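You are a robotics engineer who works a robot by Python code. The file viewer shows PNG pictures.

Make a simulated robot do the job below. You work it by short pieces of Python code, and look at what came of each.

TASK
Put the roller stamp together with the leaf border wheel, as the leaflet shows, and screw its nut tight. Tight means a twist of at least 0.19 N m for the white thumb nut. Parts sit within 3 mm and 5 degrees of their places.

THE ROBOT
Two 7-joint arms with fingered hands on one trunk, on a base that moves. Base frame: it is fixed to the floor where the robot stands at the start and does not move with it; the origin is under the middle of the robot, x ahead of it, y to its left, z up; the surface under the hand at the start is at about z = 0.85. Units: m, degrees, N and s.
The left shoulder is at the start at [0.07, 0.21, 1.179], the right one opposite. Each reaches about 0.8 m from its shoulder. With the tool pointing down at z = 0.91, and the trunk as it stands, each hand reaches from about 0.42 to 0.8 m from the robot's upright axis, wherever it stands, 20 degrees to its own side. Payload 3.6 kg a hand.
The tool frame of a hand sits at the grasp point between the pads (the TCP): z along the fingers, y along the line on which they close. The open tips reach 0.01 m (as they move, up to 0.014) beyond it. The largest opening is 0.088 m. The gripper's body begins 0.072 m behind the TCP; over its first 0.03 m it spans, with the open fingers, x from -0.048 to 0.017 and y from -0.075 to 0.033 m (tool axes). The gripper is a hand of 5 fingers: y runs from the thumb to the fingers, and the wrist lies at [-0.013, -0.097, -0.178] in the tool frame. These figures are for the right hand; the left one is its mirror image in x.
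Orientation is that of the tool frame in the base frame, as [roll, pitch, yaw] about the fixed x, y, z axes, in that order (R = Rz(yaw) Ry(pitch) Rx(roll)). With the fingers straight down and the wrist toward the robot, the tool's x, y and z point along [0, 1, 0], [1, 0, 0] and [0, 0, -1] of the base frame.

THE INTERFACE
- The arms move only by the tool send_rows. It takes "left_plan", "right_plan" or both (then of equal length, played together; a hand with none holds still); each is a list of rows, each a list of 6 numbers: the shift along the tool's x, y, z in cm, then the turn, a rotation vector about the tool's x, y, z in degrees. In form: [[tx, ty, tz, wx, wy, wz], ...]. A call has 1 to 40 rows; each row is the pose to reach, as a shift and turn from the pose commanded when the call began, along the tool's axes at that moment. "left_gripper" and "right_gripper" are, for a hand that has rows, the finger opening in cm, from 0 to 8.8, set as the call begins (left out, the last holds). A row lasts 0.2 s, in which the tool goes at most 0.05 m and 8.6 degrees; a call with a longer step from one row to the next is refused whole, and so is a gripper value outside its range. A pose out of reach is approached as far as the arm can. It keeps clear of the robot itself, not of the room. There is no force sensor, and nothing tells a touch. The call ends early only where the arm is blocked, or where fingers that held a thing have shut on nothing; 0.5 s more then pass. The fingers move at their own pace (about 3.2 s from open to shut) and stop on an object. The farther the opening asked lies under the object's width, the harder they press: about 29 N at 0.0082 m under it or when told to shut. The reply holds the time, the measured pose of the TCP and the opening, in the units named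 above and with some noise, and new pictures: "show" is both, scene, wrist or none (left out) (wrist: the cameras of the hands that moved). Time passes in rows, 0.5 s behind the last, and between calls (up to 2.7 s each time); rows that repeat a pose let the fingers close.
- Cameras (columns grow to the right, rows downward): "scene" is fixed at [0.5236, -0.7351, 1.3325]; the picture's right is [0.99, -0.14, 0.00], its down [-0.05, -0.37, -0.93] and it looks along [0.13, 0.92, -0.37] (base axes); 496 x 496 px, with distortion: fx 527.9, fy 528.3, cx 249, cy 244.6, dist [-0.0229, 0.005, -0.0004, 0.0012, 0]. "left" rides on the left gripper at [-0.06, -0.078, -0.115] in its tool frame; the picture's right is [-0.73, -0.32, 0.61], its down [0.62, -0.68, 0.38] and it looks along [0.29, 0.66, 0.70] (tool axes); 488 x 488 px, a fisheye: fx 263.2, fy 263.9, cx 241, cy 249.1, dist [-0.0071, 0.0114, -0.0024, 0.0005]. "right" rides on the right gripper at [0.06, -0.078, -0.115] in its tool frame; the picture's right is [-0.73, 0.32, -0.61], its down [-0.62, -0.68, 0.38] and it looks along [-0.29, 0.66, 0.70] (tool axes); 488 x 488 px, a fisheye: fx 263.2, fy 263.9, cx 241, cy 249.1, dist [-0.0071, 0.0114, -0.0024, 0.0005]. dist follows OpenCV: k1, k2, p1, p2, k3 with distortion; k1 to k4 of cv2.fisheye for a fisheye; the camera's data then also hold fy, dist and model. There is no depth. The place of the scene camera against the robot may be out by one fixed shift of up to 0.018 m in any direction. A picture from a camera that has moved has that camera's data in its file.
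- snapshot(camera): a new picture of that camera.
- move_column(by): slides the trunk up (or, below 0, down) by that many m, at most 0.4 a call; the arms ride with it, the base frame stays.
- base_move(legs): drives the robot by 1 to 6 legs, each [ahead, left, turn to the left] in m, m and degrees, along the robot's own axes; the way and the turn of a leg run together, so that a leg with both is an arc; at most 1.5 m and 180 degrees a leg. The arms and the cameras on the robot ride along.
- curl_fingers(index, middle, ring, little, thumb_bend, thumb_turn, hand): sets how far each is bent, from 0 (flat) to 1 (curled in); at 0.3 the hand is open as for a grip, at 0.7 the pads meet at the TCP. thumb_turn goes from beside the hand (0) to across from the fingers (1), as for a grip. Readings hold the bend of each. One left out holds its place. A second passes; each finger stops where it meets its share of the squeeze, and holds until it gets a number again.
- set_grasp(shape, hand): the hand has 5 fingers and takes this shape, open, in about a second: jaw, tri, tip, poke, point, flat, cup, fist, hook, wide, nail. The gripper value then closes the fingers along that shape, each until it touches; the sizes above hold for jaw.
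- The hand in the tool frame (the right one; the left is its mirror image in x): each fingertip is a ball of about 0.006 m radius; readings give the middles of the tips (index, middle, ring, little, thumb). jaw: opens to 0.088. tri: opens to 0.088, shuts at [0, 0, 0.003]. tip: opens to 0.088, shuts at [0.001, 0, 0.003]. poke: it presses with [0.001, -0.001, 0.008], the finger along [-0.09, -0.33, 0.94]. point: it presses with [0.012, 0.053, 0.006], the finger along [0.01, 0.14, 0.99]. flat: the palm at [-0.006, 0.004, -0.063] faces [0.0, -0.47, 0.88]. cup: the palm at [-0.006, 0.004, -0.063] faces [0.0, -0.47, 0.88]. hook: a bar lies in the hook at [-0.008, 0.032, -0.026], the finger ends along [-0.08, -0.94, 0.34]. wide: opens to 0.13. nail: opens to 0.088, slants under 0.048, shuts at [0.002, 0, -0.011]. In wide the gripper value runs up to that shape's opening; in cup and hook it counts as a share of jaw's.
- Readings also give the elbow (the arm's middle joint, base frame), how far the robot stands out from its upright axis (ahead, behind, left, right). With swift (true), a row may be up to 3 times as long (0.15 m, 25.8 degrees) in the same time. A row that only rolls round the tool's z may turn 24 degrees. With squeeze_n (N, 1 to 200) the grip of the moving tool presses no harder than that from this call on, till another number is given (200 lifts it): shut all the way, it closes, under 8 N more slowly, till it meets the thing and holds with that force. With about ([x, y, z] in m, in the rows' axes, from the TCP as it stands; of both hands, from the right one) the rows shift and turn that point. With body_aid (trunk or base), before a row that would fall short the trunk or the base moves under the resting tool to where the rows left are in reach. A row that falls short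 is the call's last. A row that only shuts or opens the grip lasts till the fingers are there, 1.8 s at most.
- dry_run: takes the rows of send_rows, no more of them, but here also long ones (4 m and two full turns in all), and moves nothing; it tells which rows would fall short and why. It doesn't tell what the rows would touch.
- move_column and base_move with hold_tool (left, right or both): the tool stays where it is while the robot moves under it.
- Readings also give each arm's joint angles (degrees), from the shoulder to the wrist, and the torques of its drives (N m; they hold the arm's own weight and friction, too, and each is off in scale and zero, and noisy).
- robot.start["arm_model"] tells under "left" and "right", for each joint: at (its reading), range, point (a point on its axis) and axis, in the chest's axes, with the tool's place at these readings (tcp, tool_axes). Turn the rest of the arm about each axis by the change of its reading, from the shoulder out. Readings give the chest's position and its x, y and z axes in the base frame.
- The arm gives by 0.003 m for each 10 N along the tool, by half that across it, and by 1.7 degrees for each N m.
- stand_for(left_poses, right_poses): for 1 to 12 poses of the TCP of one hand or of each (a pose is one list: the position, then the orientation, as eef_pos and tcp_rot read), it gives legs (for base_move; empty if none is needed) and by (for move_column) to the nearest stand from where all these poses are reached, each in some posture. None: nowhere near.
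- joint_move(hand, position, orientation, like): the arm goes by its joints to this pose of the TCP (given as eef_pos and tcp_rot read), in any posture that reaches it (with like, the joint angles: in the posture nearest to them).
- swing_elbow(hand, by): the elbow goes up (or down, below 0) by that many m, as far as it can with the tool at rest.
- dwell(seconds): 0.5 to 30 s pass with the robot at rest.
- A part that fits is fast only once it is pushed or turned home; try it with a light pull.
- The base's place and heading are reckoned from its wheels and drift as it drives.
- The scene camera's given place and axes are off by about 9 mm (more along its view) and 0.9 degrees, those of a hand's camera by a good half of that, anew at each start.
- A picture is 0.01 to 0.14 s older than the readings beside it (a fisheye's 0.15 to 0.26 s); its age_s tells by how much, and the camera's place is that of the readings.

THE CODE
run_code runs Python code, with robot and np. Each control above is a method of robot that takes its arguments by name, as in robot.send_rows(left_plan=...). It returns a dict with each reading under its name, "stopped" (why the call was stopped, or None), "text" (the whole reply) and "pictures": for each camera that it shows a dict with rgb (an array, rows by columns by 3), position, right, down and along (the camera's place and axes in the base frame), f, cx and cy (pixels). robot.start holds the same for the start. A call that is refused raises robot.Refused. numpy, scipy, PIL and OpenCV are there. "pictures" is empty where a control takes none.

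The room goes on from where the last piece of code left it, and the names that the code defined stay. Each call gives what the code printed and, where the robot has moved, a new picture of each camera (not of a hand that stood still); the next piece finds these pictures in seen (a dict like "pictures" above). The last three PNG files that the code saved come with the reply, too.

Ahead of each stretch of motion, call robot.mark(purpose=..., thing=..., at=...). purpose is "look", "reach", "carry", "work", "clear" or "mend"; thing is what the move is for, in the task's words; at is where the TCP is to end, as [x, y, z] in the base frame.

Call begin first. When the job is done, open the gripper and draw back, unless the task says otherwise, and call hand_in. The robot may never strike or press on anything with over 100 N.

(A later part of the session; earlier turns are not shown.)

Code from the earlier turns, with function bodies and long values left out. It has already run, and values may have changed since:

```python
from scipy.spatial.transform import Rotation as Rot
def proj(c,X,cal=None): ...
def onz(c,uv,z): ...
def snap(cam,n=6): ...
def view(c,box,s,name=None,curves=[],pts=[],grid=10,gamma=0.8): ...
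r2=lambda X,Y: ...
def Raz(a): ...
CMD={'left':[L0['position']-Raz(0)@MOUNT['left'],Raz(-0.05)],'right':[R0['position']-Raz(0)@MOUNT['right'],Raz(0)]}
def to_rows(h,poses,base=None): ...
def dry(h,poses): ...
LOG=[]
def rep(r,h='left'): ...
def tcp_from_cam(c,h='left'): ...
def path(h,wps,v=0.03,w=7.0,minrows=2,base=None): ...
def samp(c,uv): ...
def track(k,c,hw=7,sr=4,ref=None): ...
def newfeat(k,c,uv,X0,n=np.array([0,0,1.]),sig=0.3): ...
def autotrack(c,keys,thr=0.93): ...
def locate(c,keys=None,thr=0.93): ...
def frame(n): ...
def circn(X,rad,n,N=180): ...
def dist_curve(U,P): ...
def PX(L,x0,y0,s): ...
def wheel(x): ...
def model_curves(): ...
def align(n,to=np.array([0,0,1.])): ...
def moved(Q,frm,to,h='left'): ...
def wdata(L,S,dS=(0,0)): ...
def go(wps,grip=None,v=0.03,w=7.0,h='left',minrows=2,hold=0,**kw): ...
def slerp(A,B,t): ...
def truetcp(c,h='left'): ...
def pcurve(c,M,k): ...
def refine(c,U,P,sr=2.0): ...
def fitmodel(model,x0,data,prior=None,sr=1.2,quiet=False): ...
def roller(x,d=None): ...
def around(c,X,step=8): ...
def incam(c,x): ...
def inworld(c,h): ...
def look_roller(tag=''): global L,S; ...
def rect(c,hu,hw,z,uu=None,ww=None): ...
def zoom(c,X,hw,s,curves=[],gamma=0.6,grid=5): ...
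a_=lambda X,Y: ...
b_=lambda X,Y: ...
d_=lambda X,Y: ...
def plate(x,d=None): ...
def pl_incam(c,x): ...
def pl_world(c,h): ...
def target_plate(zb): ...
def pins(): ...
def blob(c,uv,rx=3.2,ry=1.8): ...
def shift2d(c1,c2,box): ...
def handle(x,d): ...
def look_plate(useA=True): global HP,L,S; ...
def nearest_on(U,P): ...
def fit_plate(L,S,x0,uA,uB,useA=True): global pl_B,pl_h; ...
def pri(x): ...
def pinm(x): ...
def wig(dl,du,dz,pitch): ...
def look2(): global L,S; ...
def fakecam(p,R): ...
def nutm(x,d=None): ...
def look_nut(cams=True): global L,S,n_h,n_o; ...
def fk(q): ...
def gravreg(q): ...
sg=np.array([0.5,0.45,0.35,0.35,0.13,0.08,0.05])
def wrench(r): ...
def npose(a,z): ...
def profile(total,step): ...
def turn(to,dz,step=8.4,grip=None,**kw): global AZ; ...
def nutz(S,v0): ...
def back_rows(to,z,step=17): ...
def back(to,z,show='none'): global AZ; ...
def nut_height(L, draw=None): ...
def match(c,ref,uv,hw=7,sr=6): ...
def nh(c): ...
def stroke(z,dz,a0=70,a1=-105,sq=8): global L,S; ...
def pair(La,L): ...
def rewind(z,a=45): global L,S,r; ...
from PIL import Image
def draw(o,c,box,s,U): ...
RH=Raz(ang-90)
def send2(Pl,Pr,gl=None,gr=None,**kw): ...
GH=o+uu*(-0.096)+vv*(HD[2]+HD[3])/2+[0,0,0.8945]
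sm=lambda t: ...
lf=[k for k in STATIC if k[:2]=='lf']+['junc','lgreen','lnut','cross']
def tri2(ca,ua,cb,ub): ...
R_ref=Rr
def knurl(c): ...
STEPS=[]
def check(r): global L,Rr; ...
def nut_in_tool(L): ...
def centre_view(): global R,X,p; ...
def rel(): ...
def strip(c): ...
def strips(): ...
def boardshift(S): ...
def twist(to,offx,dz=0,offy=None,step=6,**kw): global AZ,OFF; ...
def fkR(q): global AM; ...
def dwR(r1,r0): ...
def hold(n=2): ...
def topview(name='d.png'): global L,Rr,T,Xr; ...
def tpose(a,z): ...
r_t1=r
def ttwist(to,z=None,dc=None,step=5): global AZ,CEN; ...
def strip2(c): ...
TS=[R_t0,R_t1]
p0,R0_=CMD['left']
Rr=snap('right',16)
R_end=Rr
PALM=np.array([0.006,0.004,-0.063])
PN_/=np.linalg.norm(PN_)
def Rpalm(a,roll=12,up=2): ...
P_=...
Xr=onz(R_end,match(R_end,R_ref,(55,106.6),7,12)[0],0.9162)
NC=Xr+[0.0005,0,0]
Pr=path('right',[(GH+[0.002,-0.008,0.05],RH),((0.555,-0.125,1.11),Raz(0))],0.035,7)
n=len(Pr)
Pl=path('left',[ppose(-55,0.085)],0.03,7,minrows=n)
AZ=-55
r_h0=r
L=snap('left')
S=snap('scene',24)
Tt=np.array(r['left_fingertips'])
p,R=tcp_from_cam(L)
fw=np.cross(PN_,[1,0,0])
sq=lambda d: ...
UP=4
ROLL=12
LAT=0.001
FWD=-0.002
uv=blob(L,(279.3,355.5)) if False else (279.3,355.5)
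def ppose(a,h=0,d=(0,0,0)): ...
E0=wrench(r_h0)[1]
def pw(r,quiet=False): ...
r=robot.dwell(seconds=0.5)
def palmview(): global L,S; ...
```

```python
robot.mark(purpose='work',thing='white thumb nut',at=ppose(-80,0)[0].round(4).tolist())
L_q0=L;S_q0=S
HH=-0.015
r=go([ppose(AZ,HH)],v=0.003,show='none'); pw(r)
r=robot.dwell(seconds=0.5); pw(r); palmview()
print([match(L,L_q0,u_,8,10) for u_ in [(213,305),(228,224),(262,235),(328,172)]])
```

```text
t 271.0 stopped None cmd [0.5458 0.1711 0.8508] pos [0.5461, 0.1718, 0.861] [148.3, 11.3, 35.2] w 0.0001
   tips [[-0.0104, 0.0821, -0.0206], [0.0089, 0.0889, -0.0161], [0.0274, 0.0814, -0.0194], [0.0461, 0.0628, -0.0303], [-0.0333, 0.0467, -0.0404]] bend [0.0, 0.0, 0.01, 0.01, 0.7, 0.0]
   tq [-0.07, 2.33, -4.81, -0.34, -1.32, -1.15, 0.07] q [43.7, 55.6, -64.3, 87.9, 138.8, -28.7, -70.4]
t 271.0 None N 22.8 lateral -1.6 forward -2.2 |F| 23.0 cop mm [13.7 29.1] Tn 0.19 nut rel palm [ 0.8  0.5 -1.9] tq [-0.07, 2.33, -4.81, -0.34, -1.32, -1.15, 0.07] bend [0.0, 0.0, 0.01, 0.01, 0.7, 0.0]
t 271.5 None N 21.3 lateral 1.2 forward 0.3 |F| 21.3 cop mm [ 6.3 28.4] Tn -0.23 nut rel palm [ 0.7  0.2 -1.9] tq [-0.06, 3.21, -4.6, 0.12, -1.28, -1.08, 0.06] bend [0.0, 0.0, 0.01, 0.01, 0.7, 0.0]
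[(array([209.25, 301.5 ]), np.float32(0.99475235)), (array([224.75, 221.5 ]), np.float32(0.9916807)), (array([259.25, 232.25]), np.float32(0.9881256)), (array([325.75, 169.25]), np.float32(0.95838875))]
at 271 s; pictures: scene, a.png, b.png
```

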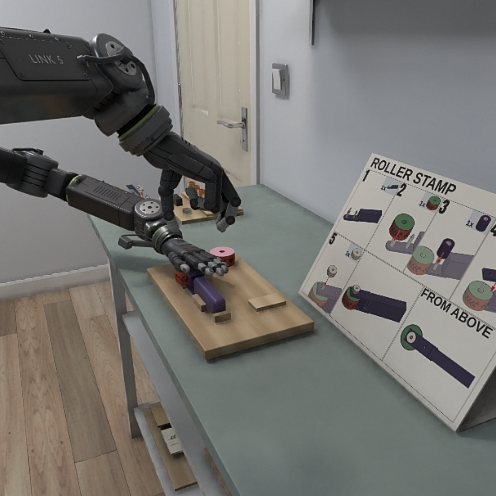

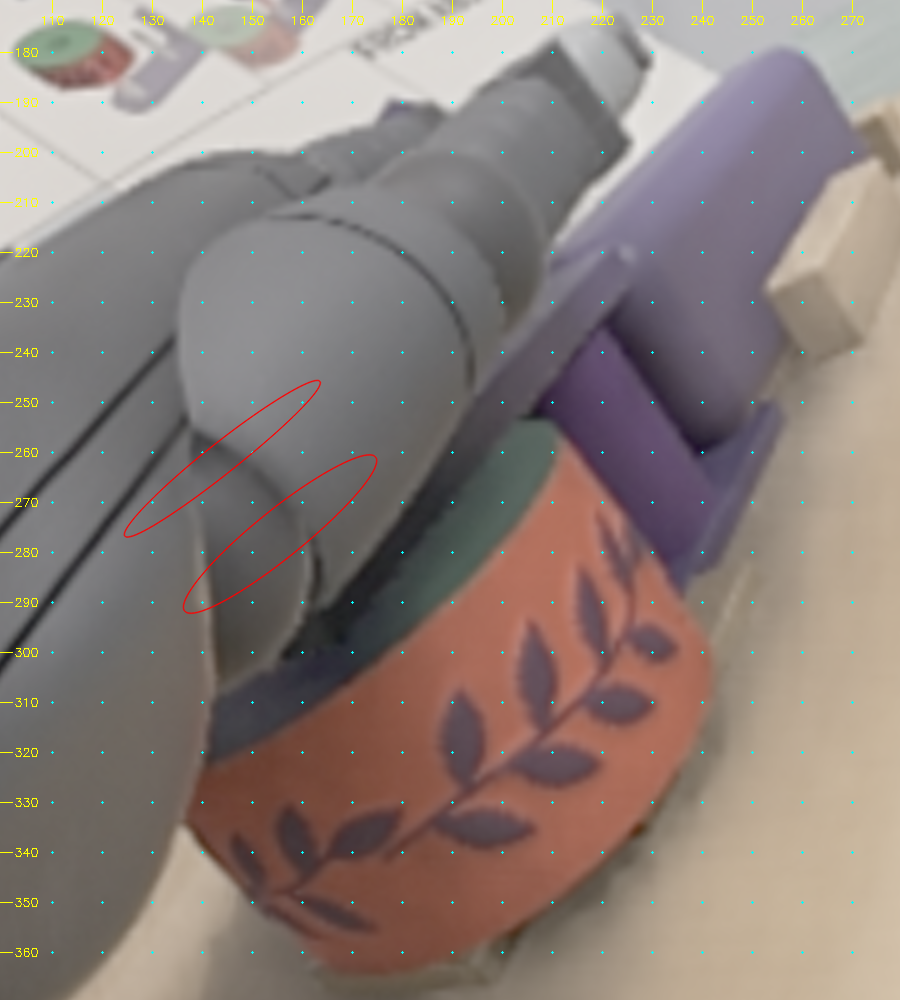

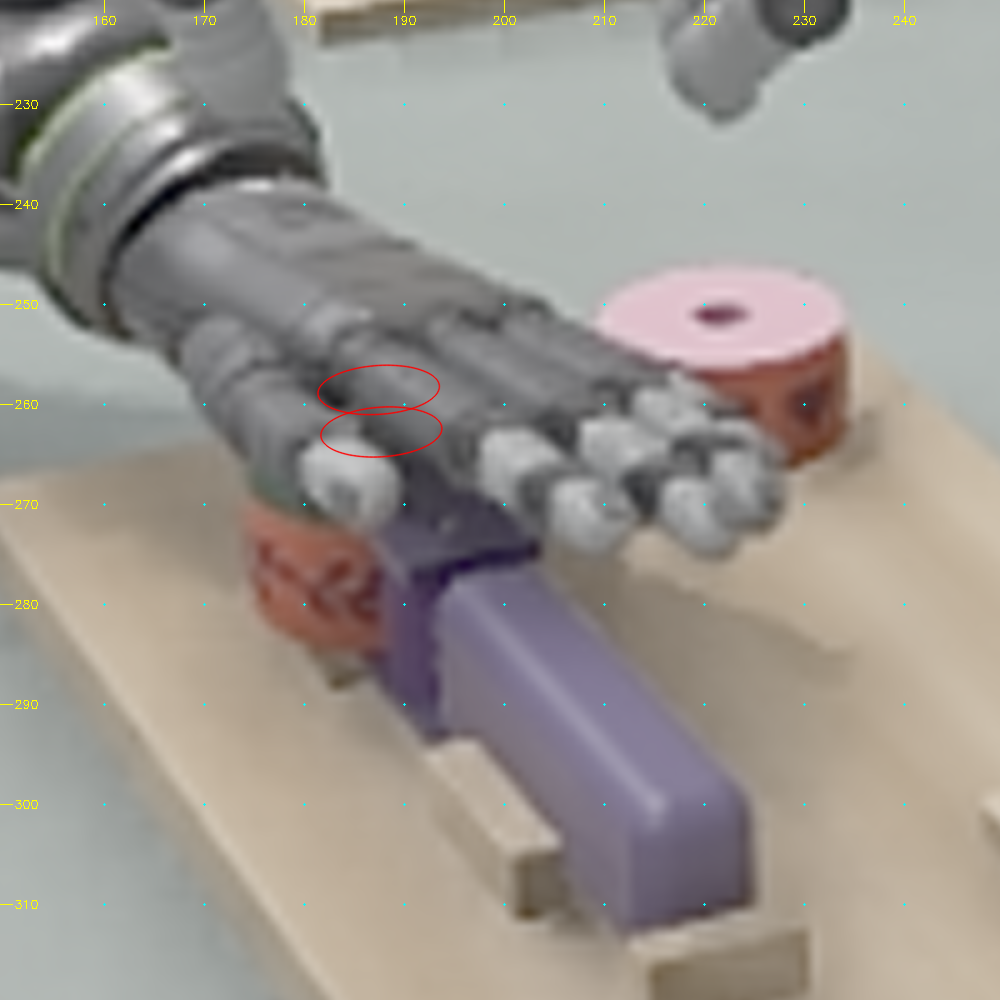

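```python
def fitpt(r,c_tool,E,lab=''):
    q=r['left_joint angles']; e=wrench(r)[1]-E; tcp,J,A_,Fr=fk(q); J=J.copy()
    R=Rot.from_euler('xyz',r['left_tcp_rot'],degrees=True).as_matrix(); c=R@np.array(c_tool)
    J[:3]+=np.cross(J[3:].T,c).T
    F=np.linalg.lstsq(-J[:3,:4].T/sg[:4,None],e[:4]/sg[:4],rcond=None)[0]
    print(lab,'F(big joints)',F.round(1),'e',e.round(2),'pred',(-J[:3].T@F).round(2)); return J
edge=PALM+[0.0118,0,0]
J=fitpt(r,edge,E0,'palm');print(J.round(3))
for r_,p_,R_ in LOG[-14:]:
    if abs(p_[2]-0.914)<1e-4 or abs(p_[2]-0.9055)<1e-4: fitpt(r_,[-0.002,0.001,0.008],0*E0,'top %.4f'%p_[2])
fitpt(r_t1,[-0.002,0.001,0.008],0*E0,'top');fitpt(LOG[-1][0],edge,E0,'palm');fitpt(LOG[-2][0],edge,E0,'touch');fitpt(LOG[-3][0],edge,E0,'hover');print(E0.round(2))
for s_ in STEPS: fitpt(s_[1],[0,0,0.003],0*E0,'rim %d'%s_[0])
tcp=fk(r['left_joint angles'])[0]; print(np.array(r['chest position'])+np.array(r['chest axes']).T@tcp, r['left_eef_pos'])
```

```text
palm F(big joints) [ 4.5  2.9 21.4] e [-10.72  -1.4  -10.15  -1.98  -1.57  -1.23   0.08] pred [-11.46  -1.53  -9.71  -1.98  -1.33  -1.3    0.1 ]
[[ 0.261 -0.001  0.215 -0.177  0.009  0.129  0.007]
 [-0.     0.522  0.093 -0.35  -0.017  0.079  0.008]
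 [ 0.482  0.002  0.397  0.177  0.063  0.023 -0.007]
 [ 0.     0.72  -0.392 -0.402 -0.841  0.062 -0.482]
 [-1.    -0.001 -0.825 -0.243  0.479 -0.375  0.8  ]
 [-0.001  0.694  0.406 -0.883  0.251  0.925  0.357]]
top 0.9140 F(big joints) [-3.7  3.7 23. ] e [-9.61 -1.67 -7.93  0.61 -0.32 -1.65 -0.13] pred [-9.93 -1.52 -7.74  0.61 -0.32 -1.61 -0.16]
top 0.9055 F(big joints) [ 0.2  3.8 36.8] e [-17.38  -1.6  -14.22   2.05  -0.54  -3.41  -0.36] pred [-17.44  -1.57 -14.19   2.05  -0.24  -3.75  -0.23]
top 0.9055 F(big joints) [ 1.2  4.9 36.6] e [-16.86  -2.46 -14.68   2.02  -1.44  -2.87  -0.45] pred [-17.61  -2.2  -14.25   2.02  -1.04  -3.19  -0.19]
top F(big joints) [-0.2  2.1 35.9] e [-16.45  -1.14 -14.33   1.33  -0.55  -3.68  -0.44] pred [-16.92  -0.93 -14.06   1.33  -0.42  -3.79  -0.29]
palm F(big joints) [ 0.7  4.6 23.5] e [-10.72  -2.29 -10.36  -2.45  -1.61  -1.3    0.09] pred [-11.49  -2.43  -9.89  -2.45  -1.41  -0.98   0.13]
touch F(big joints) [0.8 0.3 1.5] e [-0.49 -0.07 -1.04 -0.01 -0.2  -0.04  0.01] pred [-0.92 -0.14 -0.79 -0.01 -0.1  -0.16  0.  ]
hover F(big joints) [-1.1  0.9  0.9] e [-0.18 -0.46 -0.2  -0.06 -0.09  0.1  -0.  ] pred [-0.17 -0.46 -0.21 -0.06 -0.03  0.06  0.01]
[ 0.18 -0.02  0.12  0.15  0.13  0.02  0.02]
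rim -42 F(big joints) [2.3 0.7 0.4] e [-0.17 -0.58 -0.84  0.93  0.06 -0.33  0.01] pred [-0.77 -0.27 -0.49  0.93  0.26 -0.24  0.05]
rim -54 F(big joints) [2.3 4.  0.3] e [-0.9  -1.64  0.23  1.98  0.57 -0.2   0.05] pred [-0.74 -1.71  0.13  1.98  0.64 -0.05  0.15]
rim -54 F(big joints) [-3.1  6.8  4.1] e [-1.52 -2.74  0.53  1.34  0.3   0.58 -0.01] pred [-1.13 -2.9   0.31  1.34  0.39  0.76  0.09]
rim -38 F(big joints) [ 1.4 -0.9  1.1] e [-0.3   0.03 -1.26  0.2  -0.17 -0.46 -0.02] pred [-0.89  0.34 -0.91  0.2   0.05 -0.39 -0.02]
rim -38 F(big joints) [ 0.6  6.6 -0.2] e [ 0.33 -2.81  1.11  2.32  0.7   0.68  0.21] pred [-0.05 -2.62  1.34  2.32  0.66  0.88  0.21]
rim -38 F(big joints) [ 2.6 -2.  -2.2] e [ 0.39  0.77 -0.13  0.1  -0.   -0.07  0.01] pred [ 0.36  0.79 -0.12  0.1   0.06 -0.36 -0.01]
rim -48 F(big joints) [ 3.2  1.  -0.7] e [-0.76 -0.3  -0.07  1.27  0.42 -0.18  0.  ] pred [-0.51 -0.42 -0.22  1.27  0.38 -0.27  0.08]
rim -50 F(big joints) [ 0.2 -0.9 -0.5] e [-0.23  0.56  0.22 -0.26  0.1  -0.1  -0.01] pred [ 0.18  0.38 -0.02 -0.26 -0.07 -0.08 -0.02]
rim -50 F(big joints) [ 0.4 -0.8 -1.6] e [ 0.72  0.27  0.33 -0.15  0.01 -0.02  0.04] pred [ 0.63  0.31  0.38 -0.15 -0.01  0.01 -0.  ]
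rim -64 F(big joints) [-0.8  1.5 -0.2] e [ 0.01 -0.56  0.63  0.24  0.25 -0.09  0.01] pred [ 0.28 -0.65  0.47  0.24  0.13  0.26  0.02]
rim -80 F(big joints) [-0.1  1.2 -0.2] e [ 0.71 -0.77 -0.07  0.32  0.17 -0.11 -0.16] pred [ 0.12 -0.56  0.29  0.32  0.18  0.1   0.02]
rim -94 F(big joints) [-8.2  5.7  2.3] e [ 1.08 -2.7   1.67 -0.38  0.09  1.64 -0.31] pred [ 1.05 -2.69  1.7  -0.38  0.14  1.92 -0.23]
rim -94 F(big joints) [ 0.8 -0.4 -0.5] e [ 0.05  0.2  -0.07  0.06  0.02  0.01 -0.02] pred [ 0.02  0.21 -0.05  0.06  0.02 -0.17  0.02]
rim -47 F(big joints) [ 1.7 -0.3 -1.5] e [ 0.71 -0.11 -0.1   0.4  -0.09 -0.06  0.02] pred [ 0.27  0.1   0.17  0.4   0.15 -0.14  0.03]
rim -47 F(big joints) [ 1.3 -0.4 -0.8] e [-0.14  0.25  0.12  0.25  0.11 -0.1  -0.03] pred [ 0.08  0.14 -0.    0.25  0.09 -0.14  0.02]
rim -65 F(big joints) [3.9 3.2 0.4] e [-0.8  -1.64 -0.59  2.09  0.73 -0.92  0.15] pred [-1.17 -1.5  -0.37  2.09  0.69 -0.53  0.16]
rim -65 F(big joints) [ 4.  -1.6  0.8] e [-1.29  0.69 -1.46  0.6   0.15 -1.02  0.02] pred [-1.39  0.73 -1.4   0.6   0.04 -0.89  0.05]
rim -50 F(big joints) [ 2.7 -1.2 -2.2] e [ 0.58  0.38 -0.08  0.38 -0.07  0.02  0.  ] pred [ 0.35  0.48  0.06  0.38  0.15 -0.33  0.03]
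rim -50 F(big joints) [ 3.4 -1.7 -3.2] e [ 0.75  0.65  0.12  0.41 -0.02 -0.14  0.  ] pred [ 0.64  0.7   0.19  0.41  0.17 -0.4   0.04]
rim -50 F(big joints) [ 2.  -1.6 -1.5] e [ 0.33  0.57 -0.27  0.07 -0.07 -0.16 -0.01] pred [ 0.17  0.65 -0.17  0.07  0.03 -0.34  0.  ]
rim -50 F(big joints) [ 2.4 -2.7 -2.1] e [ 0.29  1.13 -0.16 -0.18 -0.12 -0.22 -0.06] pred [ 0.38  1.08 -0.21 -0.18 -0.04 -0.45 -0.02]
rim -66 F(big joints) [-7.3 -3.2  0.1] e [ 1.85  1.45  0.91 -3.04 -1.05  1.08 -0.29] pred [ 1.82  1.47  0.93 -3.04 -0.98  1.09 -0.25]
[0.5436 0.1712 0.8622] [0.5462, 0.1719, 0.8609]
at 271 s; pictures: none, as the robot has not moved
```

```python
def pw2(r):
    q=r['left_joint angles']; e=wrench(r)[1]-0.5*E0; J=fk(q)[1].copy()
    R=Rot.from_euler('xyz',r['left_tcp_rot'],degrees=True).as_matrix(); n=-R@PN_; ex=R[:,0]; ey=np.cross(-n,ex)
    N0=NC-[0.0012,0,0]; rad=np.r_[n[:2],0]; rad/=np.linalg.norm(rad); tan=np.array([rad[1],-rad[0],0])
    c=N0+0.0118*rad-np.array(r['left_eef_pos']); J[:3]+=np.cross(J[3:].T,c).T
    s6=np.hypot(sg,0.04*e)[:6]; F=np.linalg.lstsq(-J[:3,:6].T/s6[:,None],e[:6]/s6,rcond=None)[0]; res=e+J[:3].T@F
    dr=res[6]/(-J[3:,6]@np.cross(rad,F)) if F[2]>5 else 0
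    nu=N0-np.array(r['left_eef_pos'])-R@PALM
    print('t',r['time'],r['stopped'],'N %.1f lateral %.1f drag %.1f  |F| %.1f ratio %.2f  r_cop %.1f'%(F@n,F@ex,-F@tan,np.linalg.norm(F),np.hypot(F@ex,F@ey)/max(F@n,1),11.8+dr*1000),'nut rel palm',(np.array([nu@ex,nu@ey,-nu@n])*1000).round(1),'res',res.round(2))
    return F
DD=np.zeros(3)
def pmove(a,h,dt=0,dl=0,n=4):
    global AZ,HH,DD
    D1=DD+Raz((a+AZ)/2-15)@np.array([dl,dt,0]); P_=[]
    for f in sm(np.arange(1,n+1)/n): P_.append(ppose(AZ+(a-AZ)*f,HH+(h-HH)*f,DD+(D1-DD)*f))
    a_={'left_plan':to_rows('left',P_)}; r=robot.send_rows(**a_,show='none'); CMD['left']=[P_[-1][0],P_[-1][1]]; AZ,HH,DD=a,h,D1; PL.append(r); pw2(r)
    assert r['stopped'] is None, r['text']
    return r
PL=[]; pw2(r)
r=pmove(-55,-0.023,n=3)
r=pmove(-61,-0.023,dt=0.006); r=robot.dwell(seconds=0.5); pw2(r); palmview(); boardshift(S)
```

```text
t 271.5 None N 22.1 lateral 0.7 drag -1.5  |F| 22.2 ratio 0.07  r_cop 11.0 nut rel palm [ 0.7  0.2 -1.9] res [ 0.81  0.14 -0.43  0.16 -0.19  0.01 -0.02]
t 272.3 None N 38.7 lateral 0.2 drag -2.8  |F| 38.8 ratio 0.08  r_cop 10.3 nut rel palm [ 1.2  1.7 -3.4] res [ 1.26  0.07 -0.34  0.1  -0.29 -0.   -0.05]
t 273.7 None N 40.4 lateral -0.5 drag 6.4  |F| 40.9 ratio 0.16  r_cop 9.9 nut rel palm [ 0.6 -2.4 -1.5] res [ 0.77  0.14  0.11  0.24 -0.38  0.01 -0.06]
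t 274.2 None N 40.8 lateral -0.1 drag 6.3  |F| 41.4 ratio 0.16  r_cop 9.9 nut rel palm [ 0.7 -2.6 -1.6] res [ 1.83 -0.15 -0.01 -0.18 -0.37 -0.06 -0.06]
b_mm [-5.75 -1.25] 0.99 [-8.6  4.9  0. ]
b_pm [-6.75 -2.  ] 0.98 [-9.6  8.3  0. ]
k2 [-6.25 -1.25] 0.99 [-10.1   6.2   0. ]
at 274 s; pictures: scene, left, a.png, b.png
```

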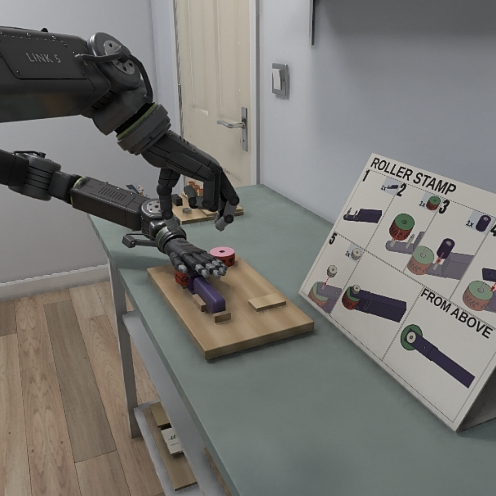

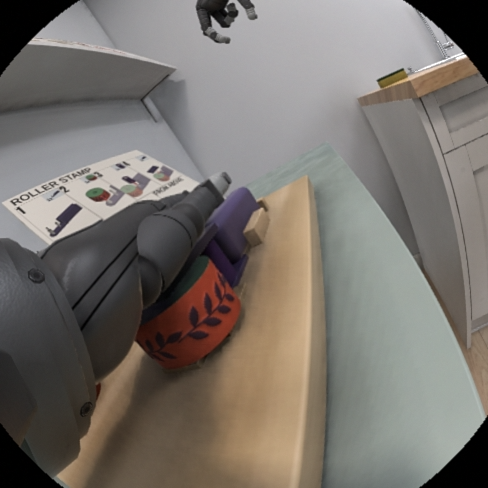

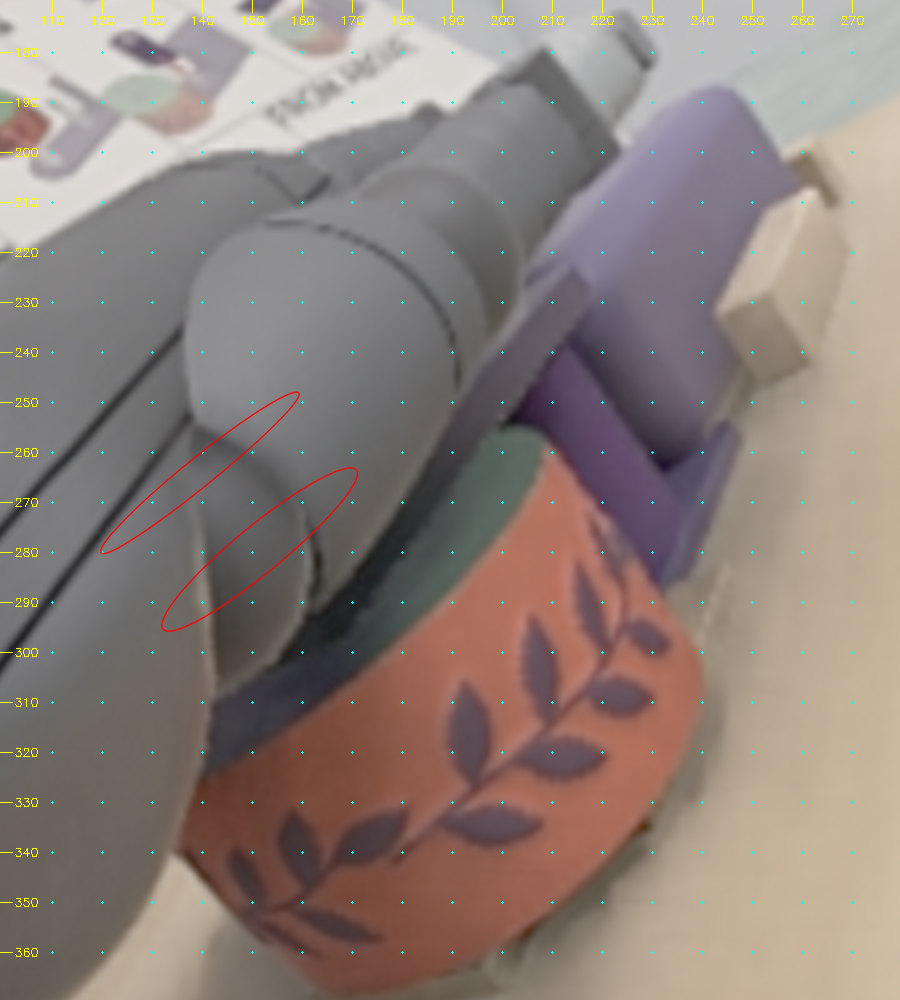

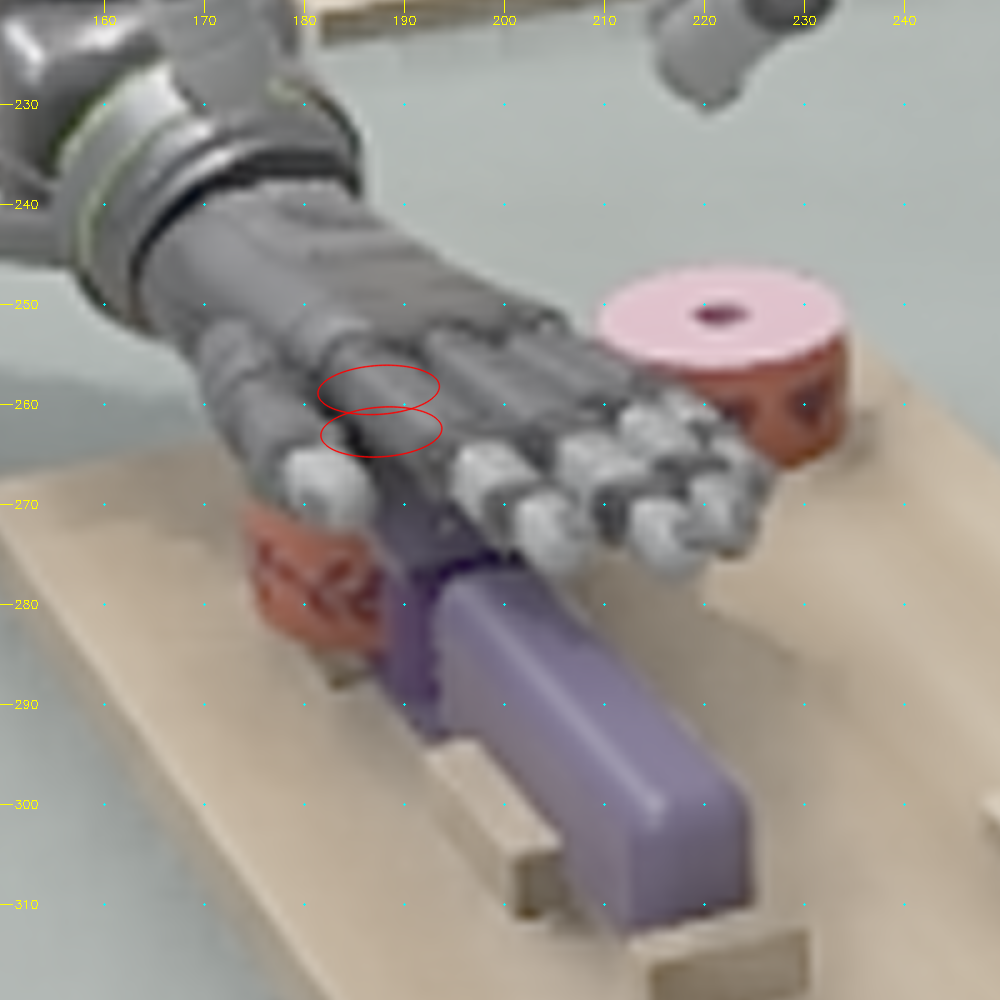

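```python
print('scene',[shift2d(S_q0,S,b)[:2].round(2) for b in [(208,292,226,310),(172,274,190,286),(186,276,198,296),(210,312,232,324),(246,292,288,312)]])
print('thumb',[match(L,L_q0,u_,7,8) for u_ in [(213,182),(160,214),(160,280)]])
print(r['left_fingertips'],r['left_bend'],r['left_tcp_rot'],r['left_eef_pos'],r['left_joint angles'])
for r_ in PL: print(r_['left_fingertips'][4],r_['left_fingertips'][0],r_['left_tcp_rot'],r_['left_eef_pos'])
print(Rot.from_matrix(CMD['left'][1]).as_euler('xyz',degrees=True),CMD['left'][0])
for c in (L_q0,L):
    locate(c,lf,0.85); p,R=truetcp(c); n=-R@PN_; ex=R[:,0]; ey=np.cross(-n,ex); nu=NC-[0.002,0.0006,0]-p-R@PALM; print((np.array([nu@ex,nu@ey,-nu@n])*1000).round(1))
Image.fromarray(np.hstack([view(c,(120,165,240,335),6,gamma=0.4,grid=10) for c in (L_q0,L)])).save('a.png')
```

```text
scene [array([-0.  ,  0.07]), array([-0.14,  0.07]), array([-0.13,  0.09]), array([ 0.01, -0.01]), array([-0.02,  0.  ])]
thumb [(array([210.75, 183.25]), np.float32(0.95471644)), (array([158.5, 215.5]), np.float32(0.9177703)), (array([160.  , 278.75]), np.float32(0.94994015))]
[[-0.0104, 0.0821, -0.0206], [0.0089, 0.0889, -0.0161], [0.0274, 0.0814, -0.0194], [0.0461, 0.0628, -0.0303], [-0.0342, 0.0476, -0.0394]] [0.0, 0.0, 0.01, 0.01, 0.7, 0.0] [148.2, 10.7, 29.6] [0.545, 0.1694, 0.8614] [44.3, 52.9, -62.8, 83.2, 138.6, -36.6, -73.5]
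[-0.0333, 0.0467, -0.0404] [-0.0104, 0.0821, -0.0206] [148.6, 10.7, 35.3] [0.5452, 0.1729, 0.8592]
[-0.0333, 0.0467, -0.0404] [-0.0104, 0.0821, -0.0206] [148.2, 10.7, 29.6] [0.545, 0.1697, 0.8614]
[147.9  12.   29. ] [0.5427 0.1642 0.843 ]
located 17 ['lgreen'] [-0.3  0.7 -0.8] [ 0.05  0.11 -0.01] rms 0.15
[-0.9  1.3 -0.7]
located 15 ['lgreen'] [-0.3  0.6 -0.6] [-0.03  0.12 -0.02] rms 0.08
[ 0.5 -1.  -3.4]
at 274 s; pictures: a.png
```

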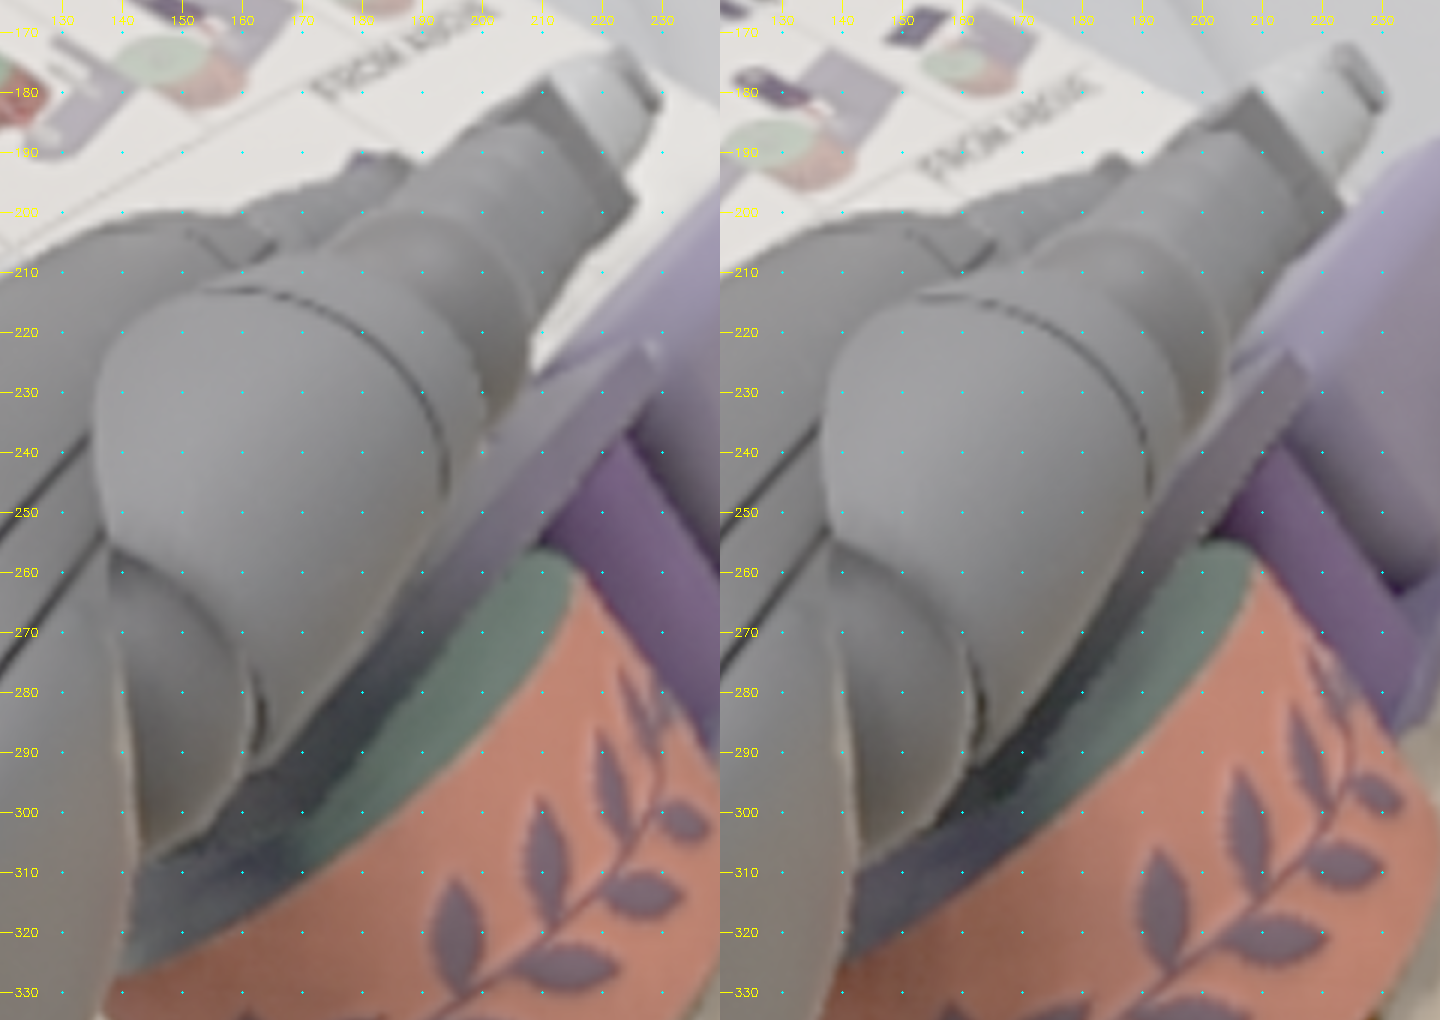

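```python
def palmrel():
    locate(L,lf,0.85); p,R=truetcp(L); n=-R@PN_; ex=R[:,0]; ey=np.cross(-n,ex); nu=NC-[0.002,0.0006,0]-p-R@PALM; print('nut rel palm (camera)',(np.array([nu@ex,nu@ey,-nu@n])*1000).round(1),r['left_fingertips'],r['left_tcp_rot'])
    print('scene',[shift2d(S_q0,S,b)[:2].round(2) for b in [(208,292,226,310),(172,274,190,286),(210,312,232,324),(246,292,288,312)]])
r=pmove(-69,-0.0225,dt=0.004); r=robot.dwell(seconds=0.5); pw2(r); palmview(); palmrel()
```

```text
t 275.5 None N 36.1 lateral -3.0 drag 9.7  |F| 37.4 ratio 0.27  r_cop 2.6 nut rel palm [ 3.4 -4.  -4. ] res [ 1.7  -0.23  0.15 -0.17 -0.47 -0.04 -0.24]
t 276.0 None N 35.9 lateral -4.4 drag 10.8  |F| 37.5 ratio 0.30  r_cop 3.4 nut rel palm [ 3.1 -4.1 -4. ] res [ 0.35  0.55 -0.17  0.67 -0.4   0.05 -0.22]
located 12 ['junc', 'lgreen'] [-0.2  0.7 -0.7] [0.07 0.12 0.06] rms 0.68
nut rel palm (camera) [ 0.6 -3.4 -4.1] [[-0.0104, 0.0821, -0.0206], [0.0089, 0.0889, -0.0161], [0.0274, 0.0814, -0.0194], [0.0461, 0.0628, -0.0303], [-0.0349, 0.0466, -0.0384]] [147.6, 10.5, 21.6]
scene [array([-0.05,  0.1 ]), array([-0.13,  0.04]), array([0.02, 0.01]), array([-0.01,  0.01])]
at 276 s; pictures: scene, left, a.png, b.png
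```

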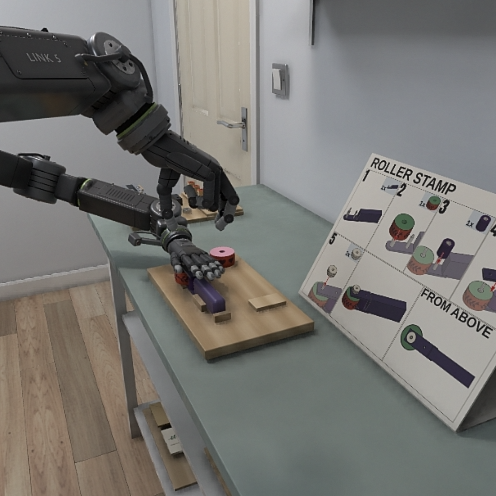

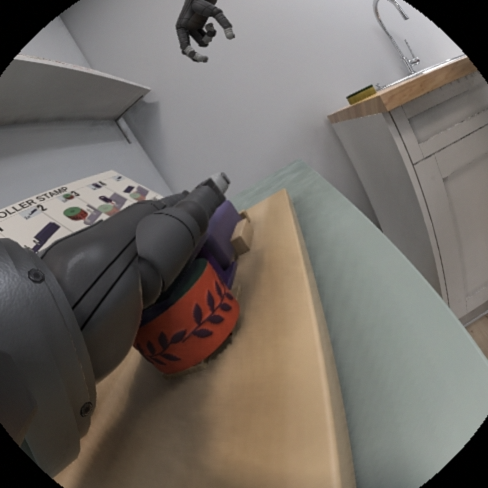

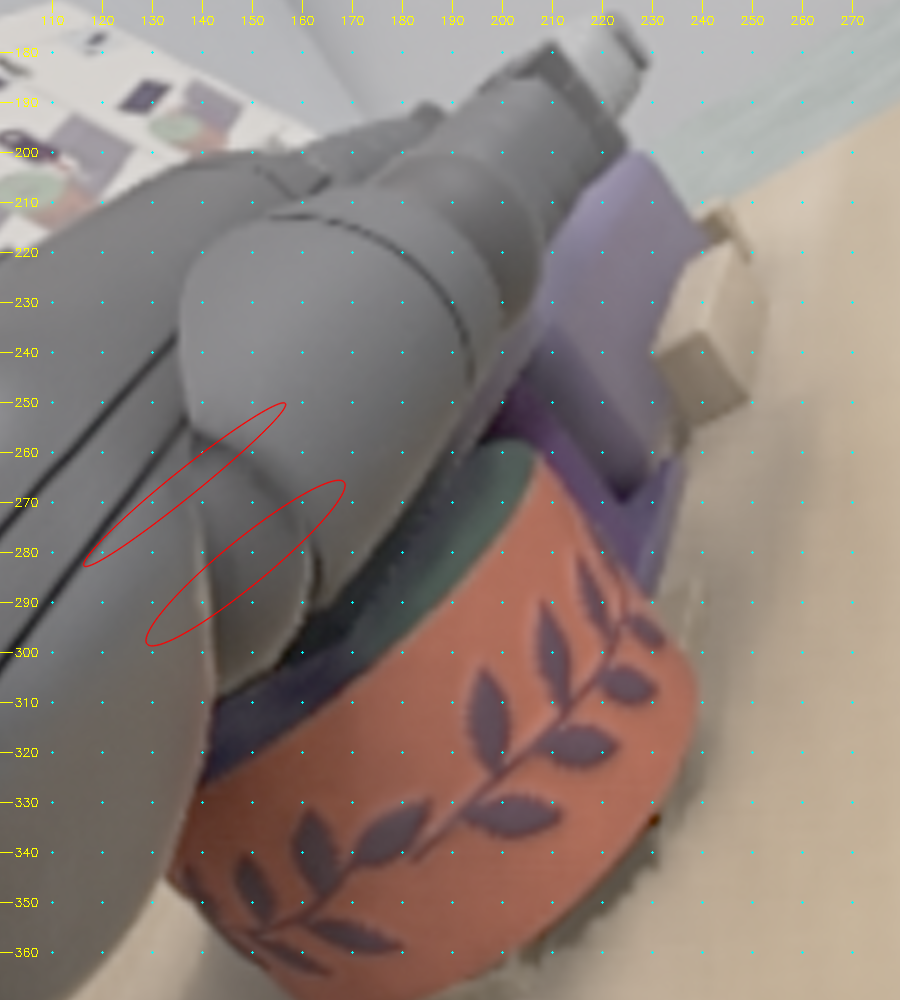

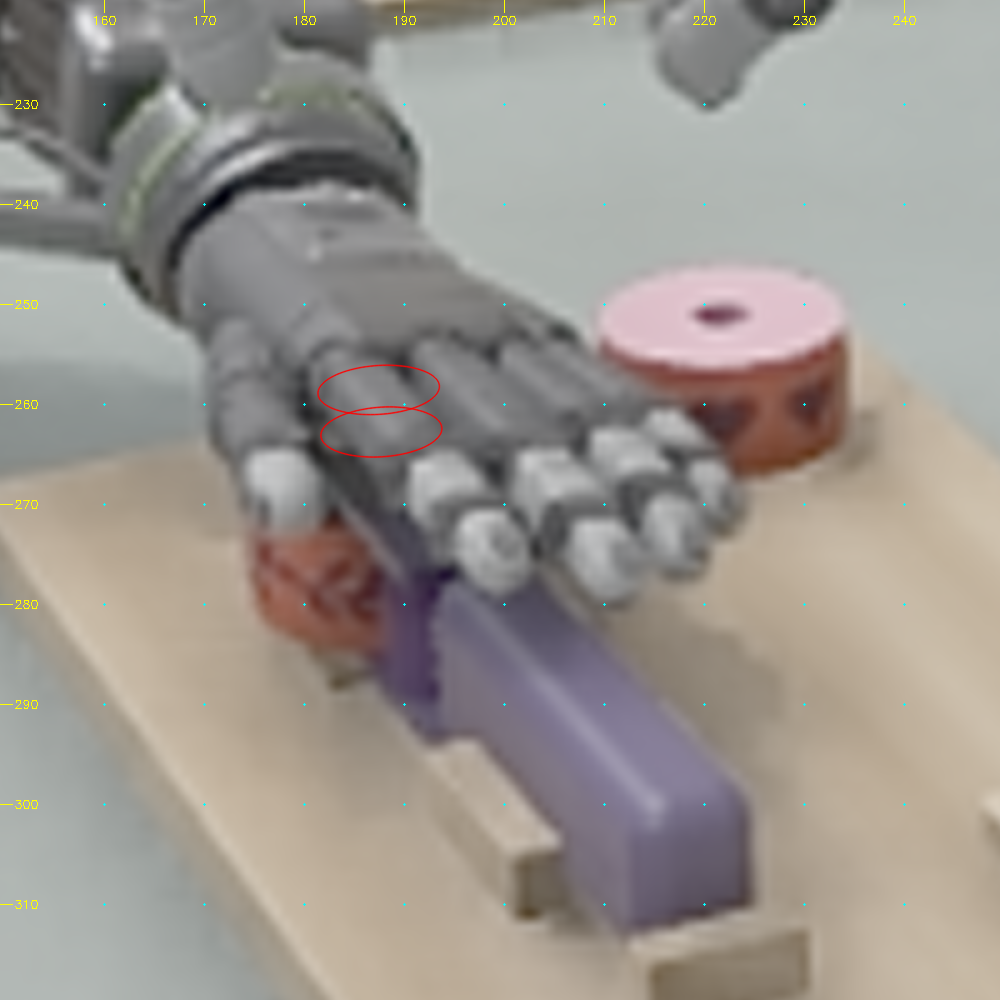

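```python
p_un=ppose(AZ,-0.003,DD*0.6); p_up=ppose(AZ+3,0.018,DD*0.4)
ROLL=14; LAT=-0.004; FWD=-0.012; DD=np.zeros(3); AZ=-52; HH=0.035
r=go([p_un,p_up,ppose(AZ,HH)],v=0.014,show='none'); r=robot.dwell(seconds=0.5); r_h1=r; print(wrench(r)[1].round(2))
L=snap('left',16); S=snap('scene',24); locate(L,lf,0.85); L_h1=L
M=nutm(np.r_[NC-[0.002,0.0006,0],0,0]); u_=proj(L,NC)[0].round().astype(int)
view(L,(u_[0]-45,u_[1]-45,u_[0]+55,u_[1]+55),9,'a.png',[M['top'],M['bot'],M['hole']],gamma=0.7,grid=5)
view(L,(u_[0]-45,u_[1]-45,u_[0]+55,u_[1]+55),9,'b.png',gamma=0.7,grid=5)
```

```text
t 278.1 stopped None cmd [0.543  0.1847 0.9   ] pos [0.5422, 0.1827, 0.8995] [148.0, 14.1, 38.0] w 0.0001
   tips [[-0.0104, 0.0821, -0.0206], [0.0089, 0.0889, -0.0161], [0.0274, 0.0814, -0.0194], [0.0461, 0.0628, -0.0303], [-0.0341, 0.0482, -0.04]] bend [0.0, 0.0, 0.01, 0.01, 0.32, 0.0]
   tq [10.05, 5.03, 6.01, 1.96, 0.34, 0.33, -0.06] q [46.1, 60.9, -64.2, 94.3, 137.1, -26.6, -60.8]
[ 0.12 -0.8   0.02 -0.14  0.1   0.   -0.03]
located 15 ['junc', 'lgreen'] [-0.2 -0.  -0.5] [-0.03  0.22 -0.09] rms 0.07
at 279 s; pictures: scene, left, a.png, b.png
```

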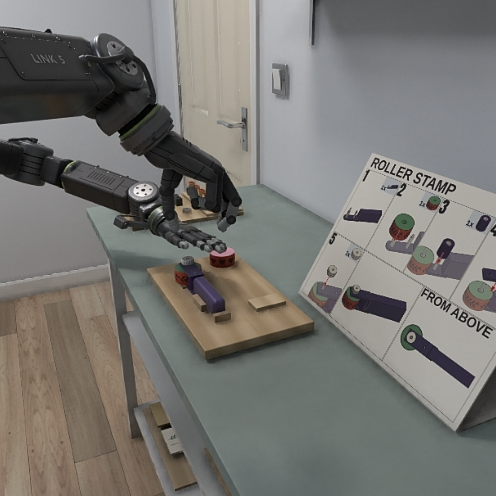

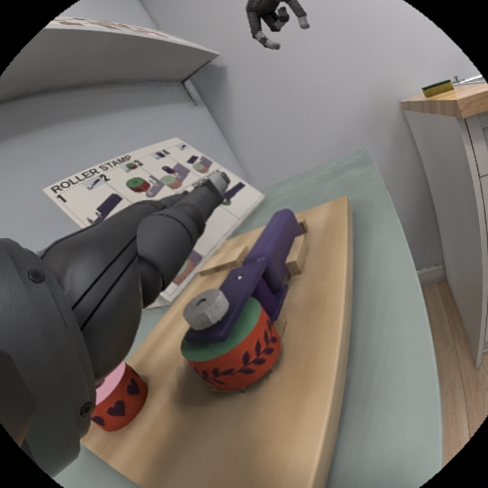

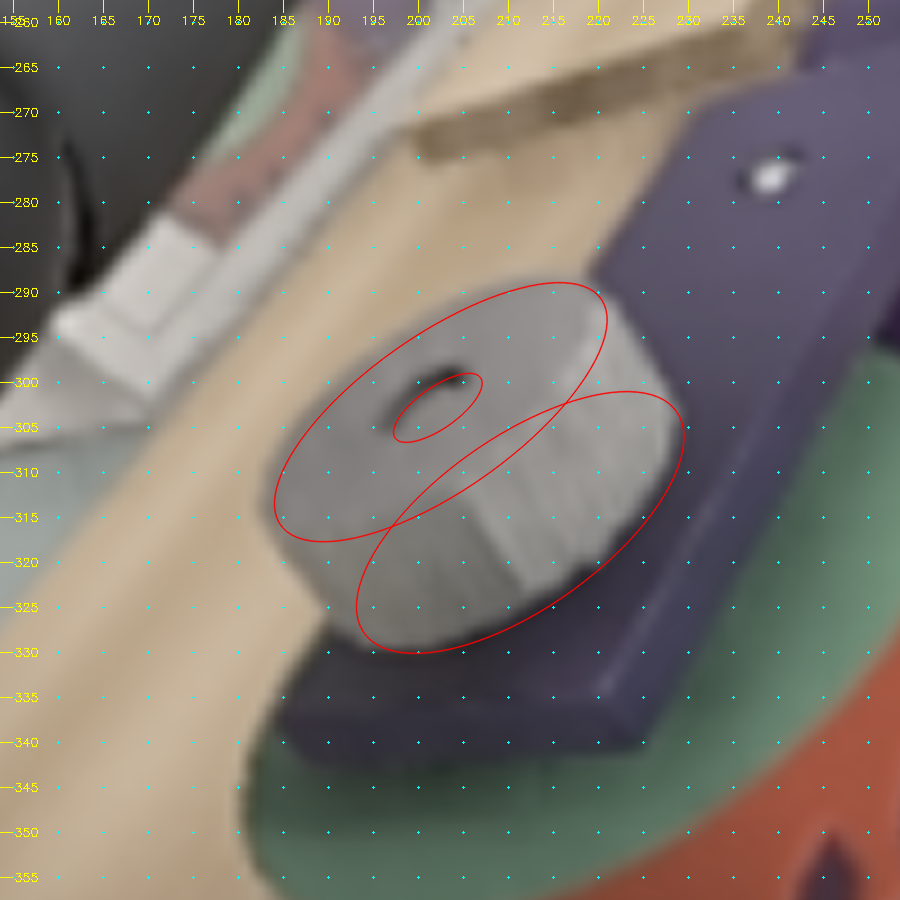

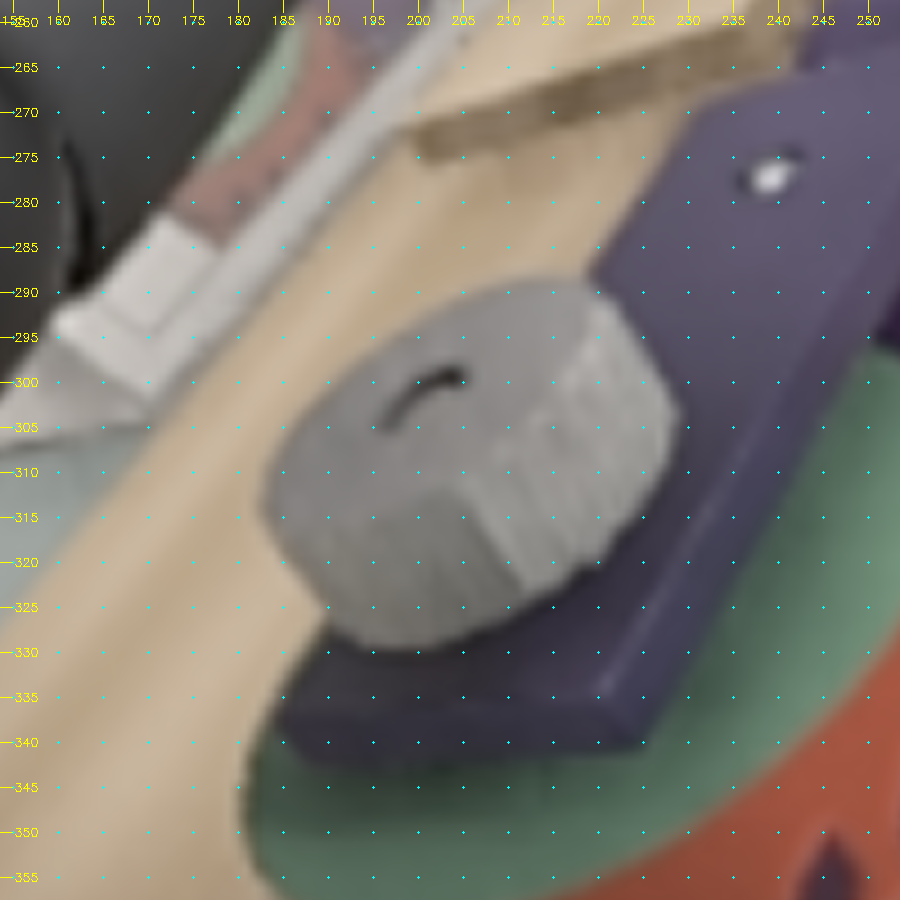

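```python
import inspect
from PIL import Image
L=snap('left'); S=snap('scene',24); Rr=snap('right')
Image.fromarray(np.clip(L['rgb'],0,255).astype(np.uint8)).resize((976,976),Image.LANCZOS).save('a.png')
Image.fromarray(np.clip(S['rgb'],0,255).astype(np.uint8)).resize((992,992),Image.LANCZOS).save('b.png')
Image.fromarray(np.clip(Rr['rgb'],0,255).astype(np.uint8)).resize((976,976),Image.LANCZOS).save('c.png')
print(PN_,PALM,E0,sg)
```

```text
[ 0.     -0.4711  0.8821] [ 0.006  0.004 -0.063] [ 0.1819 -0.0172  0.1179  0.1475  0.1259  0.0207  0.017 ] [0.5  0.45 0.35 0.35 0.13 0.08 0.05]
at 279 s; pictures: a.png, b.png, c.png
```

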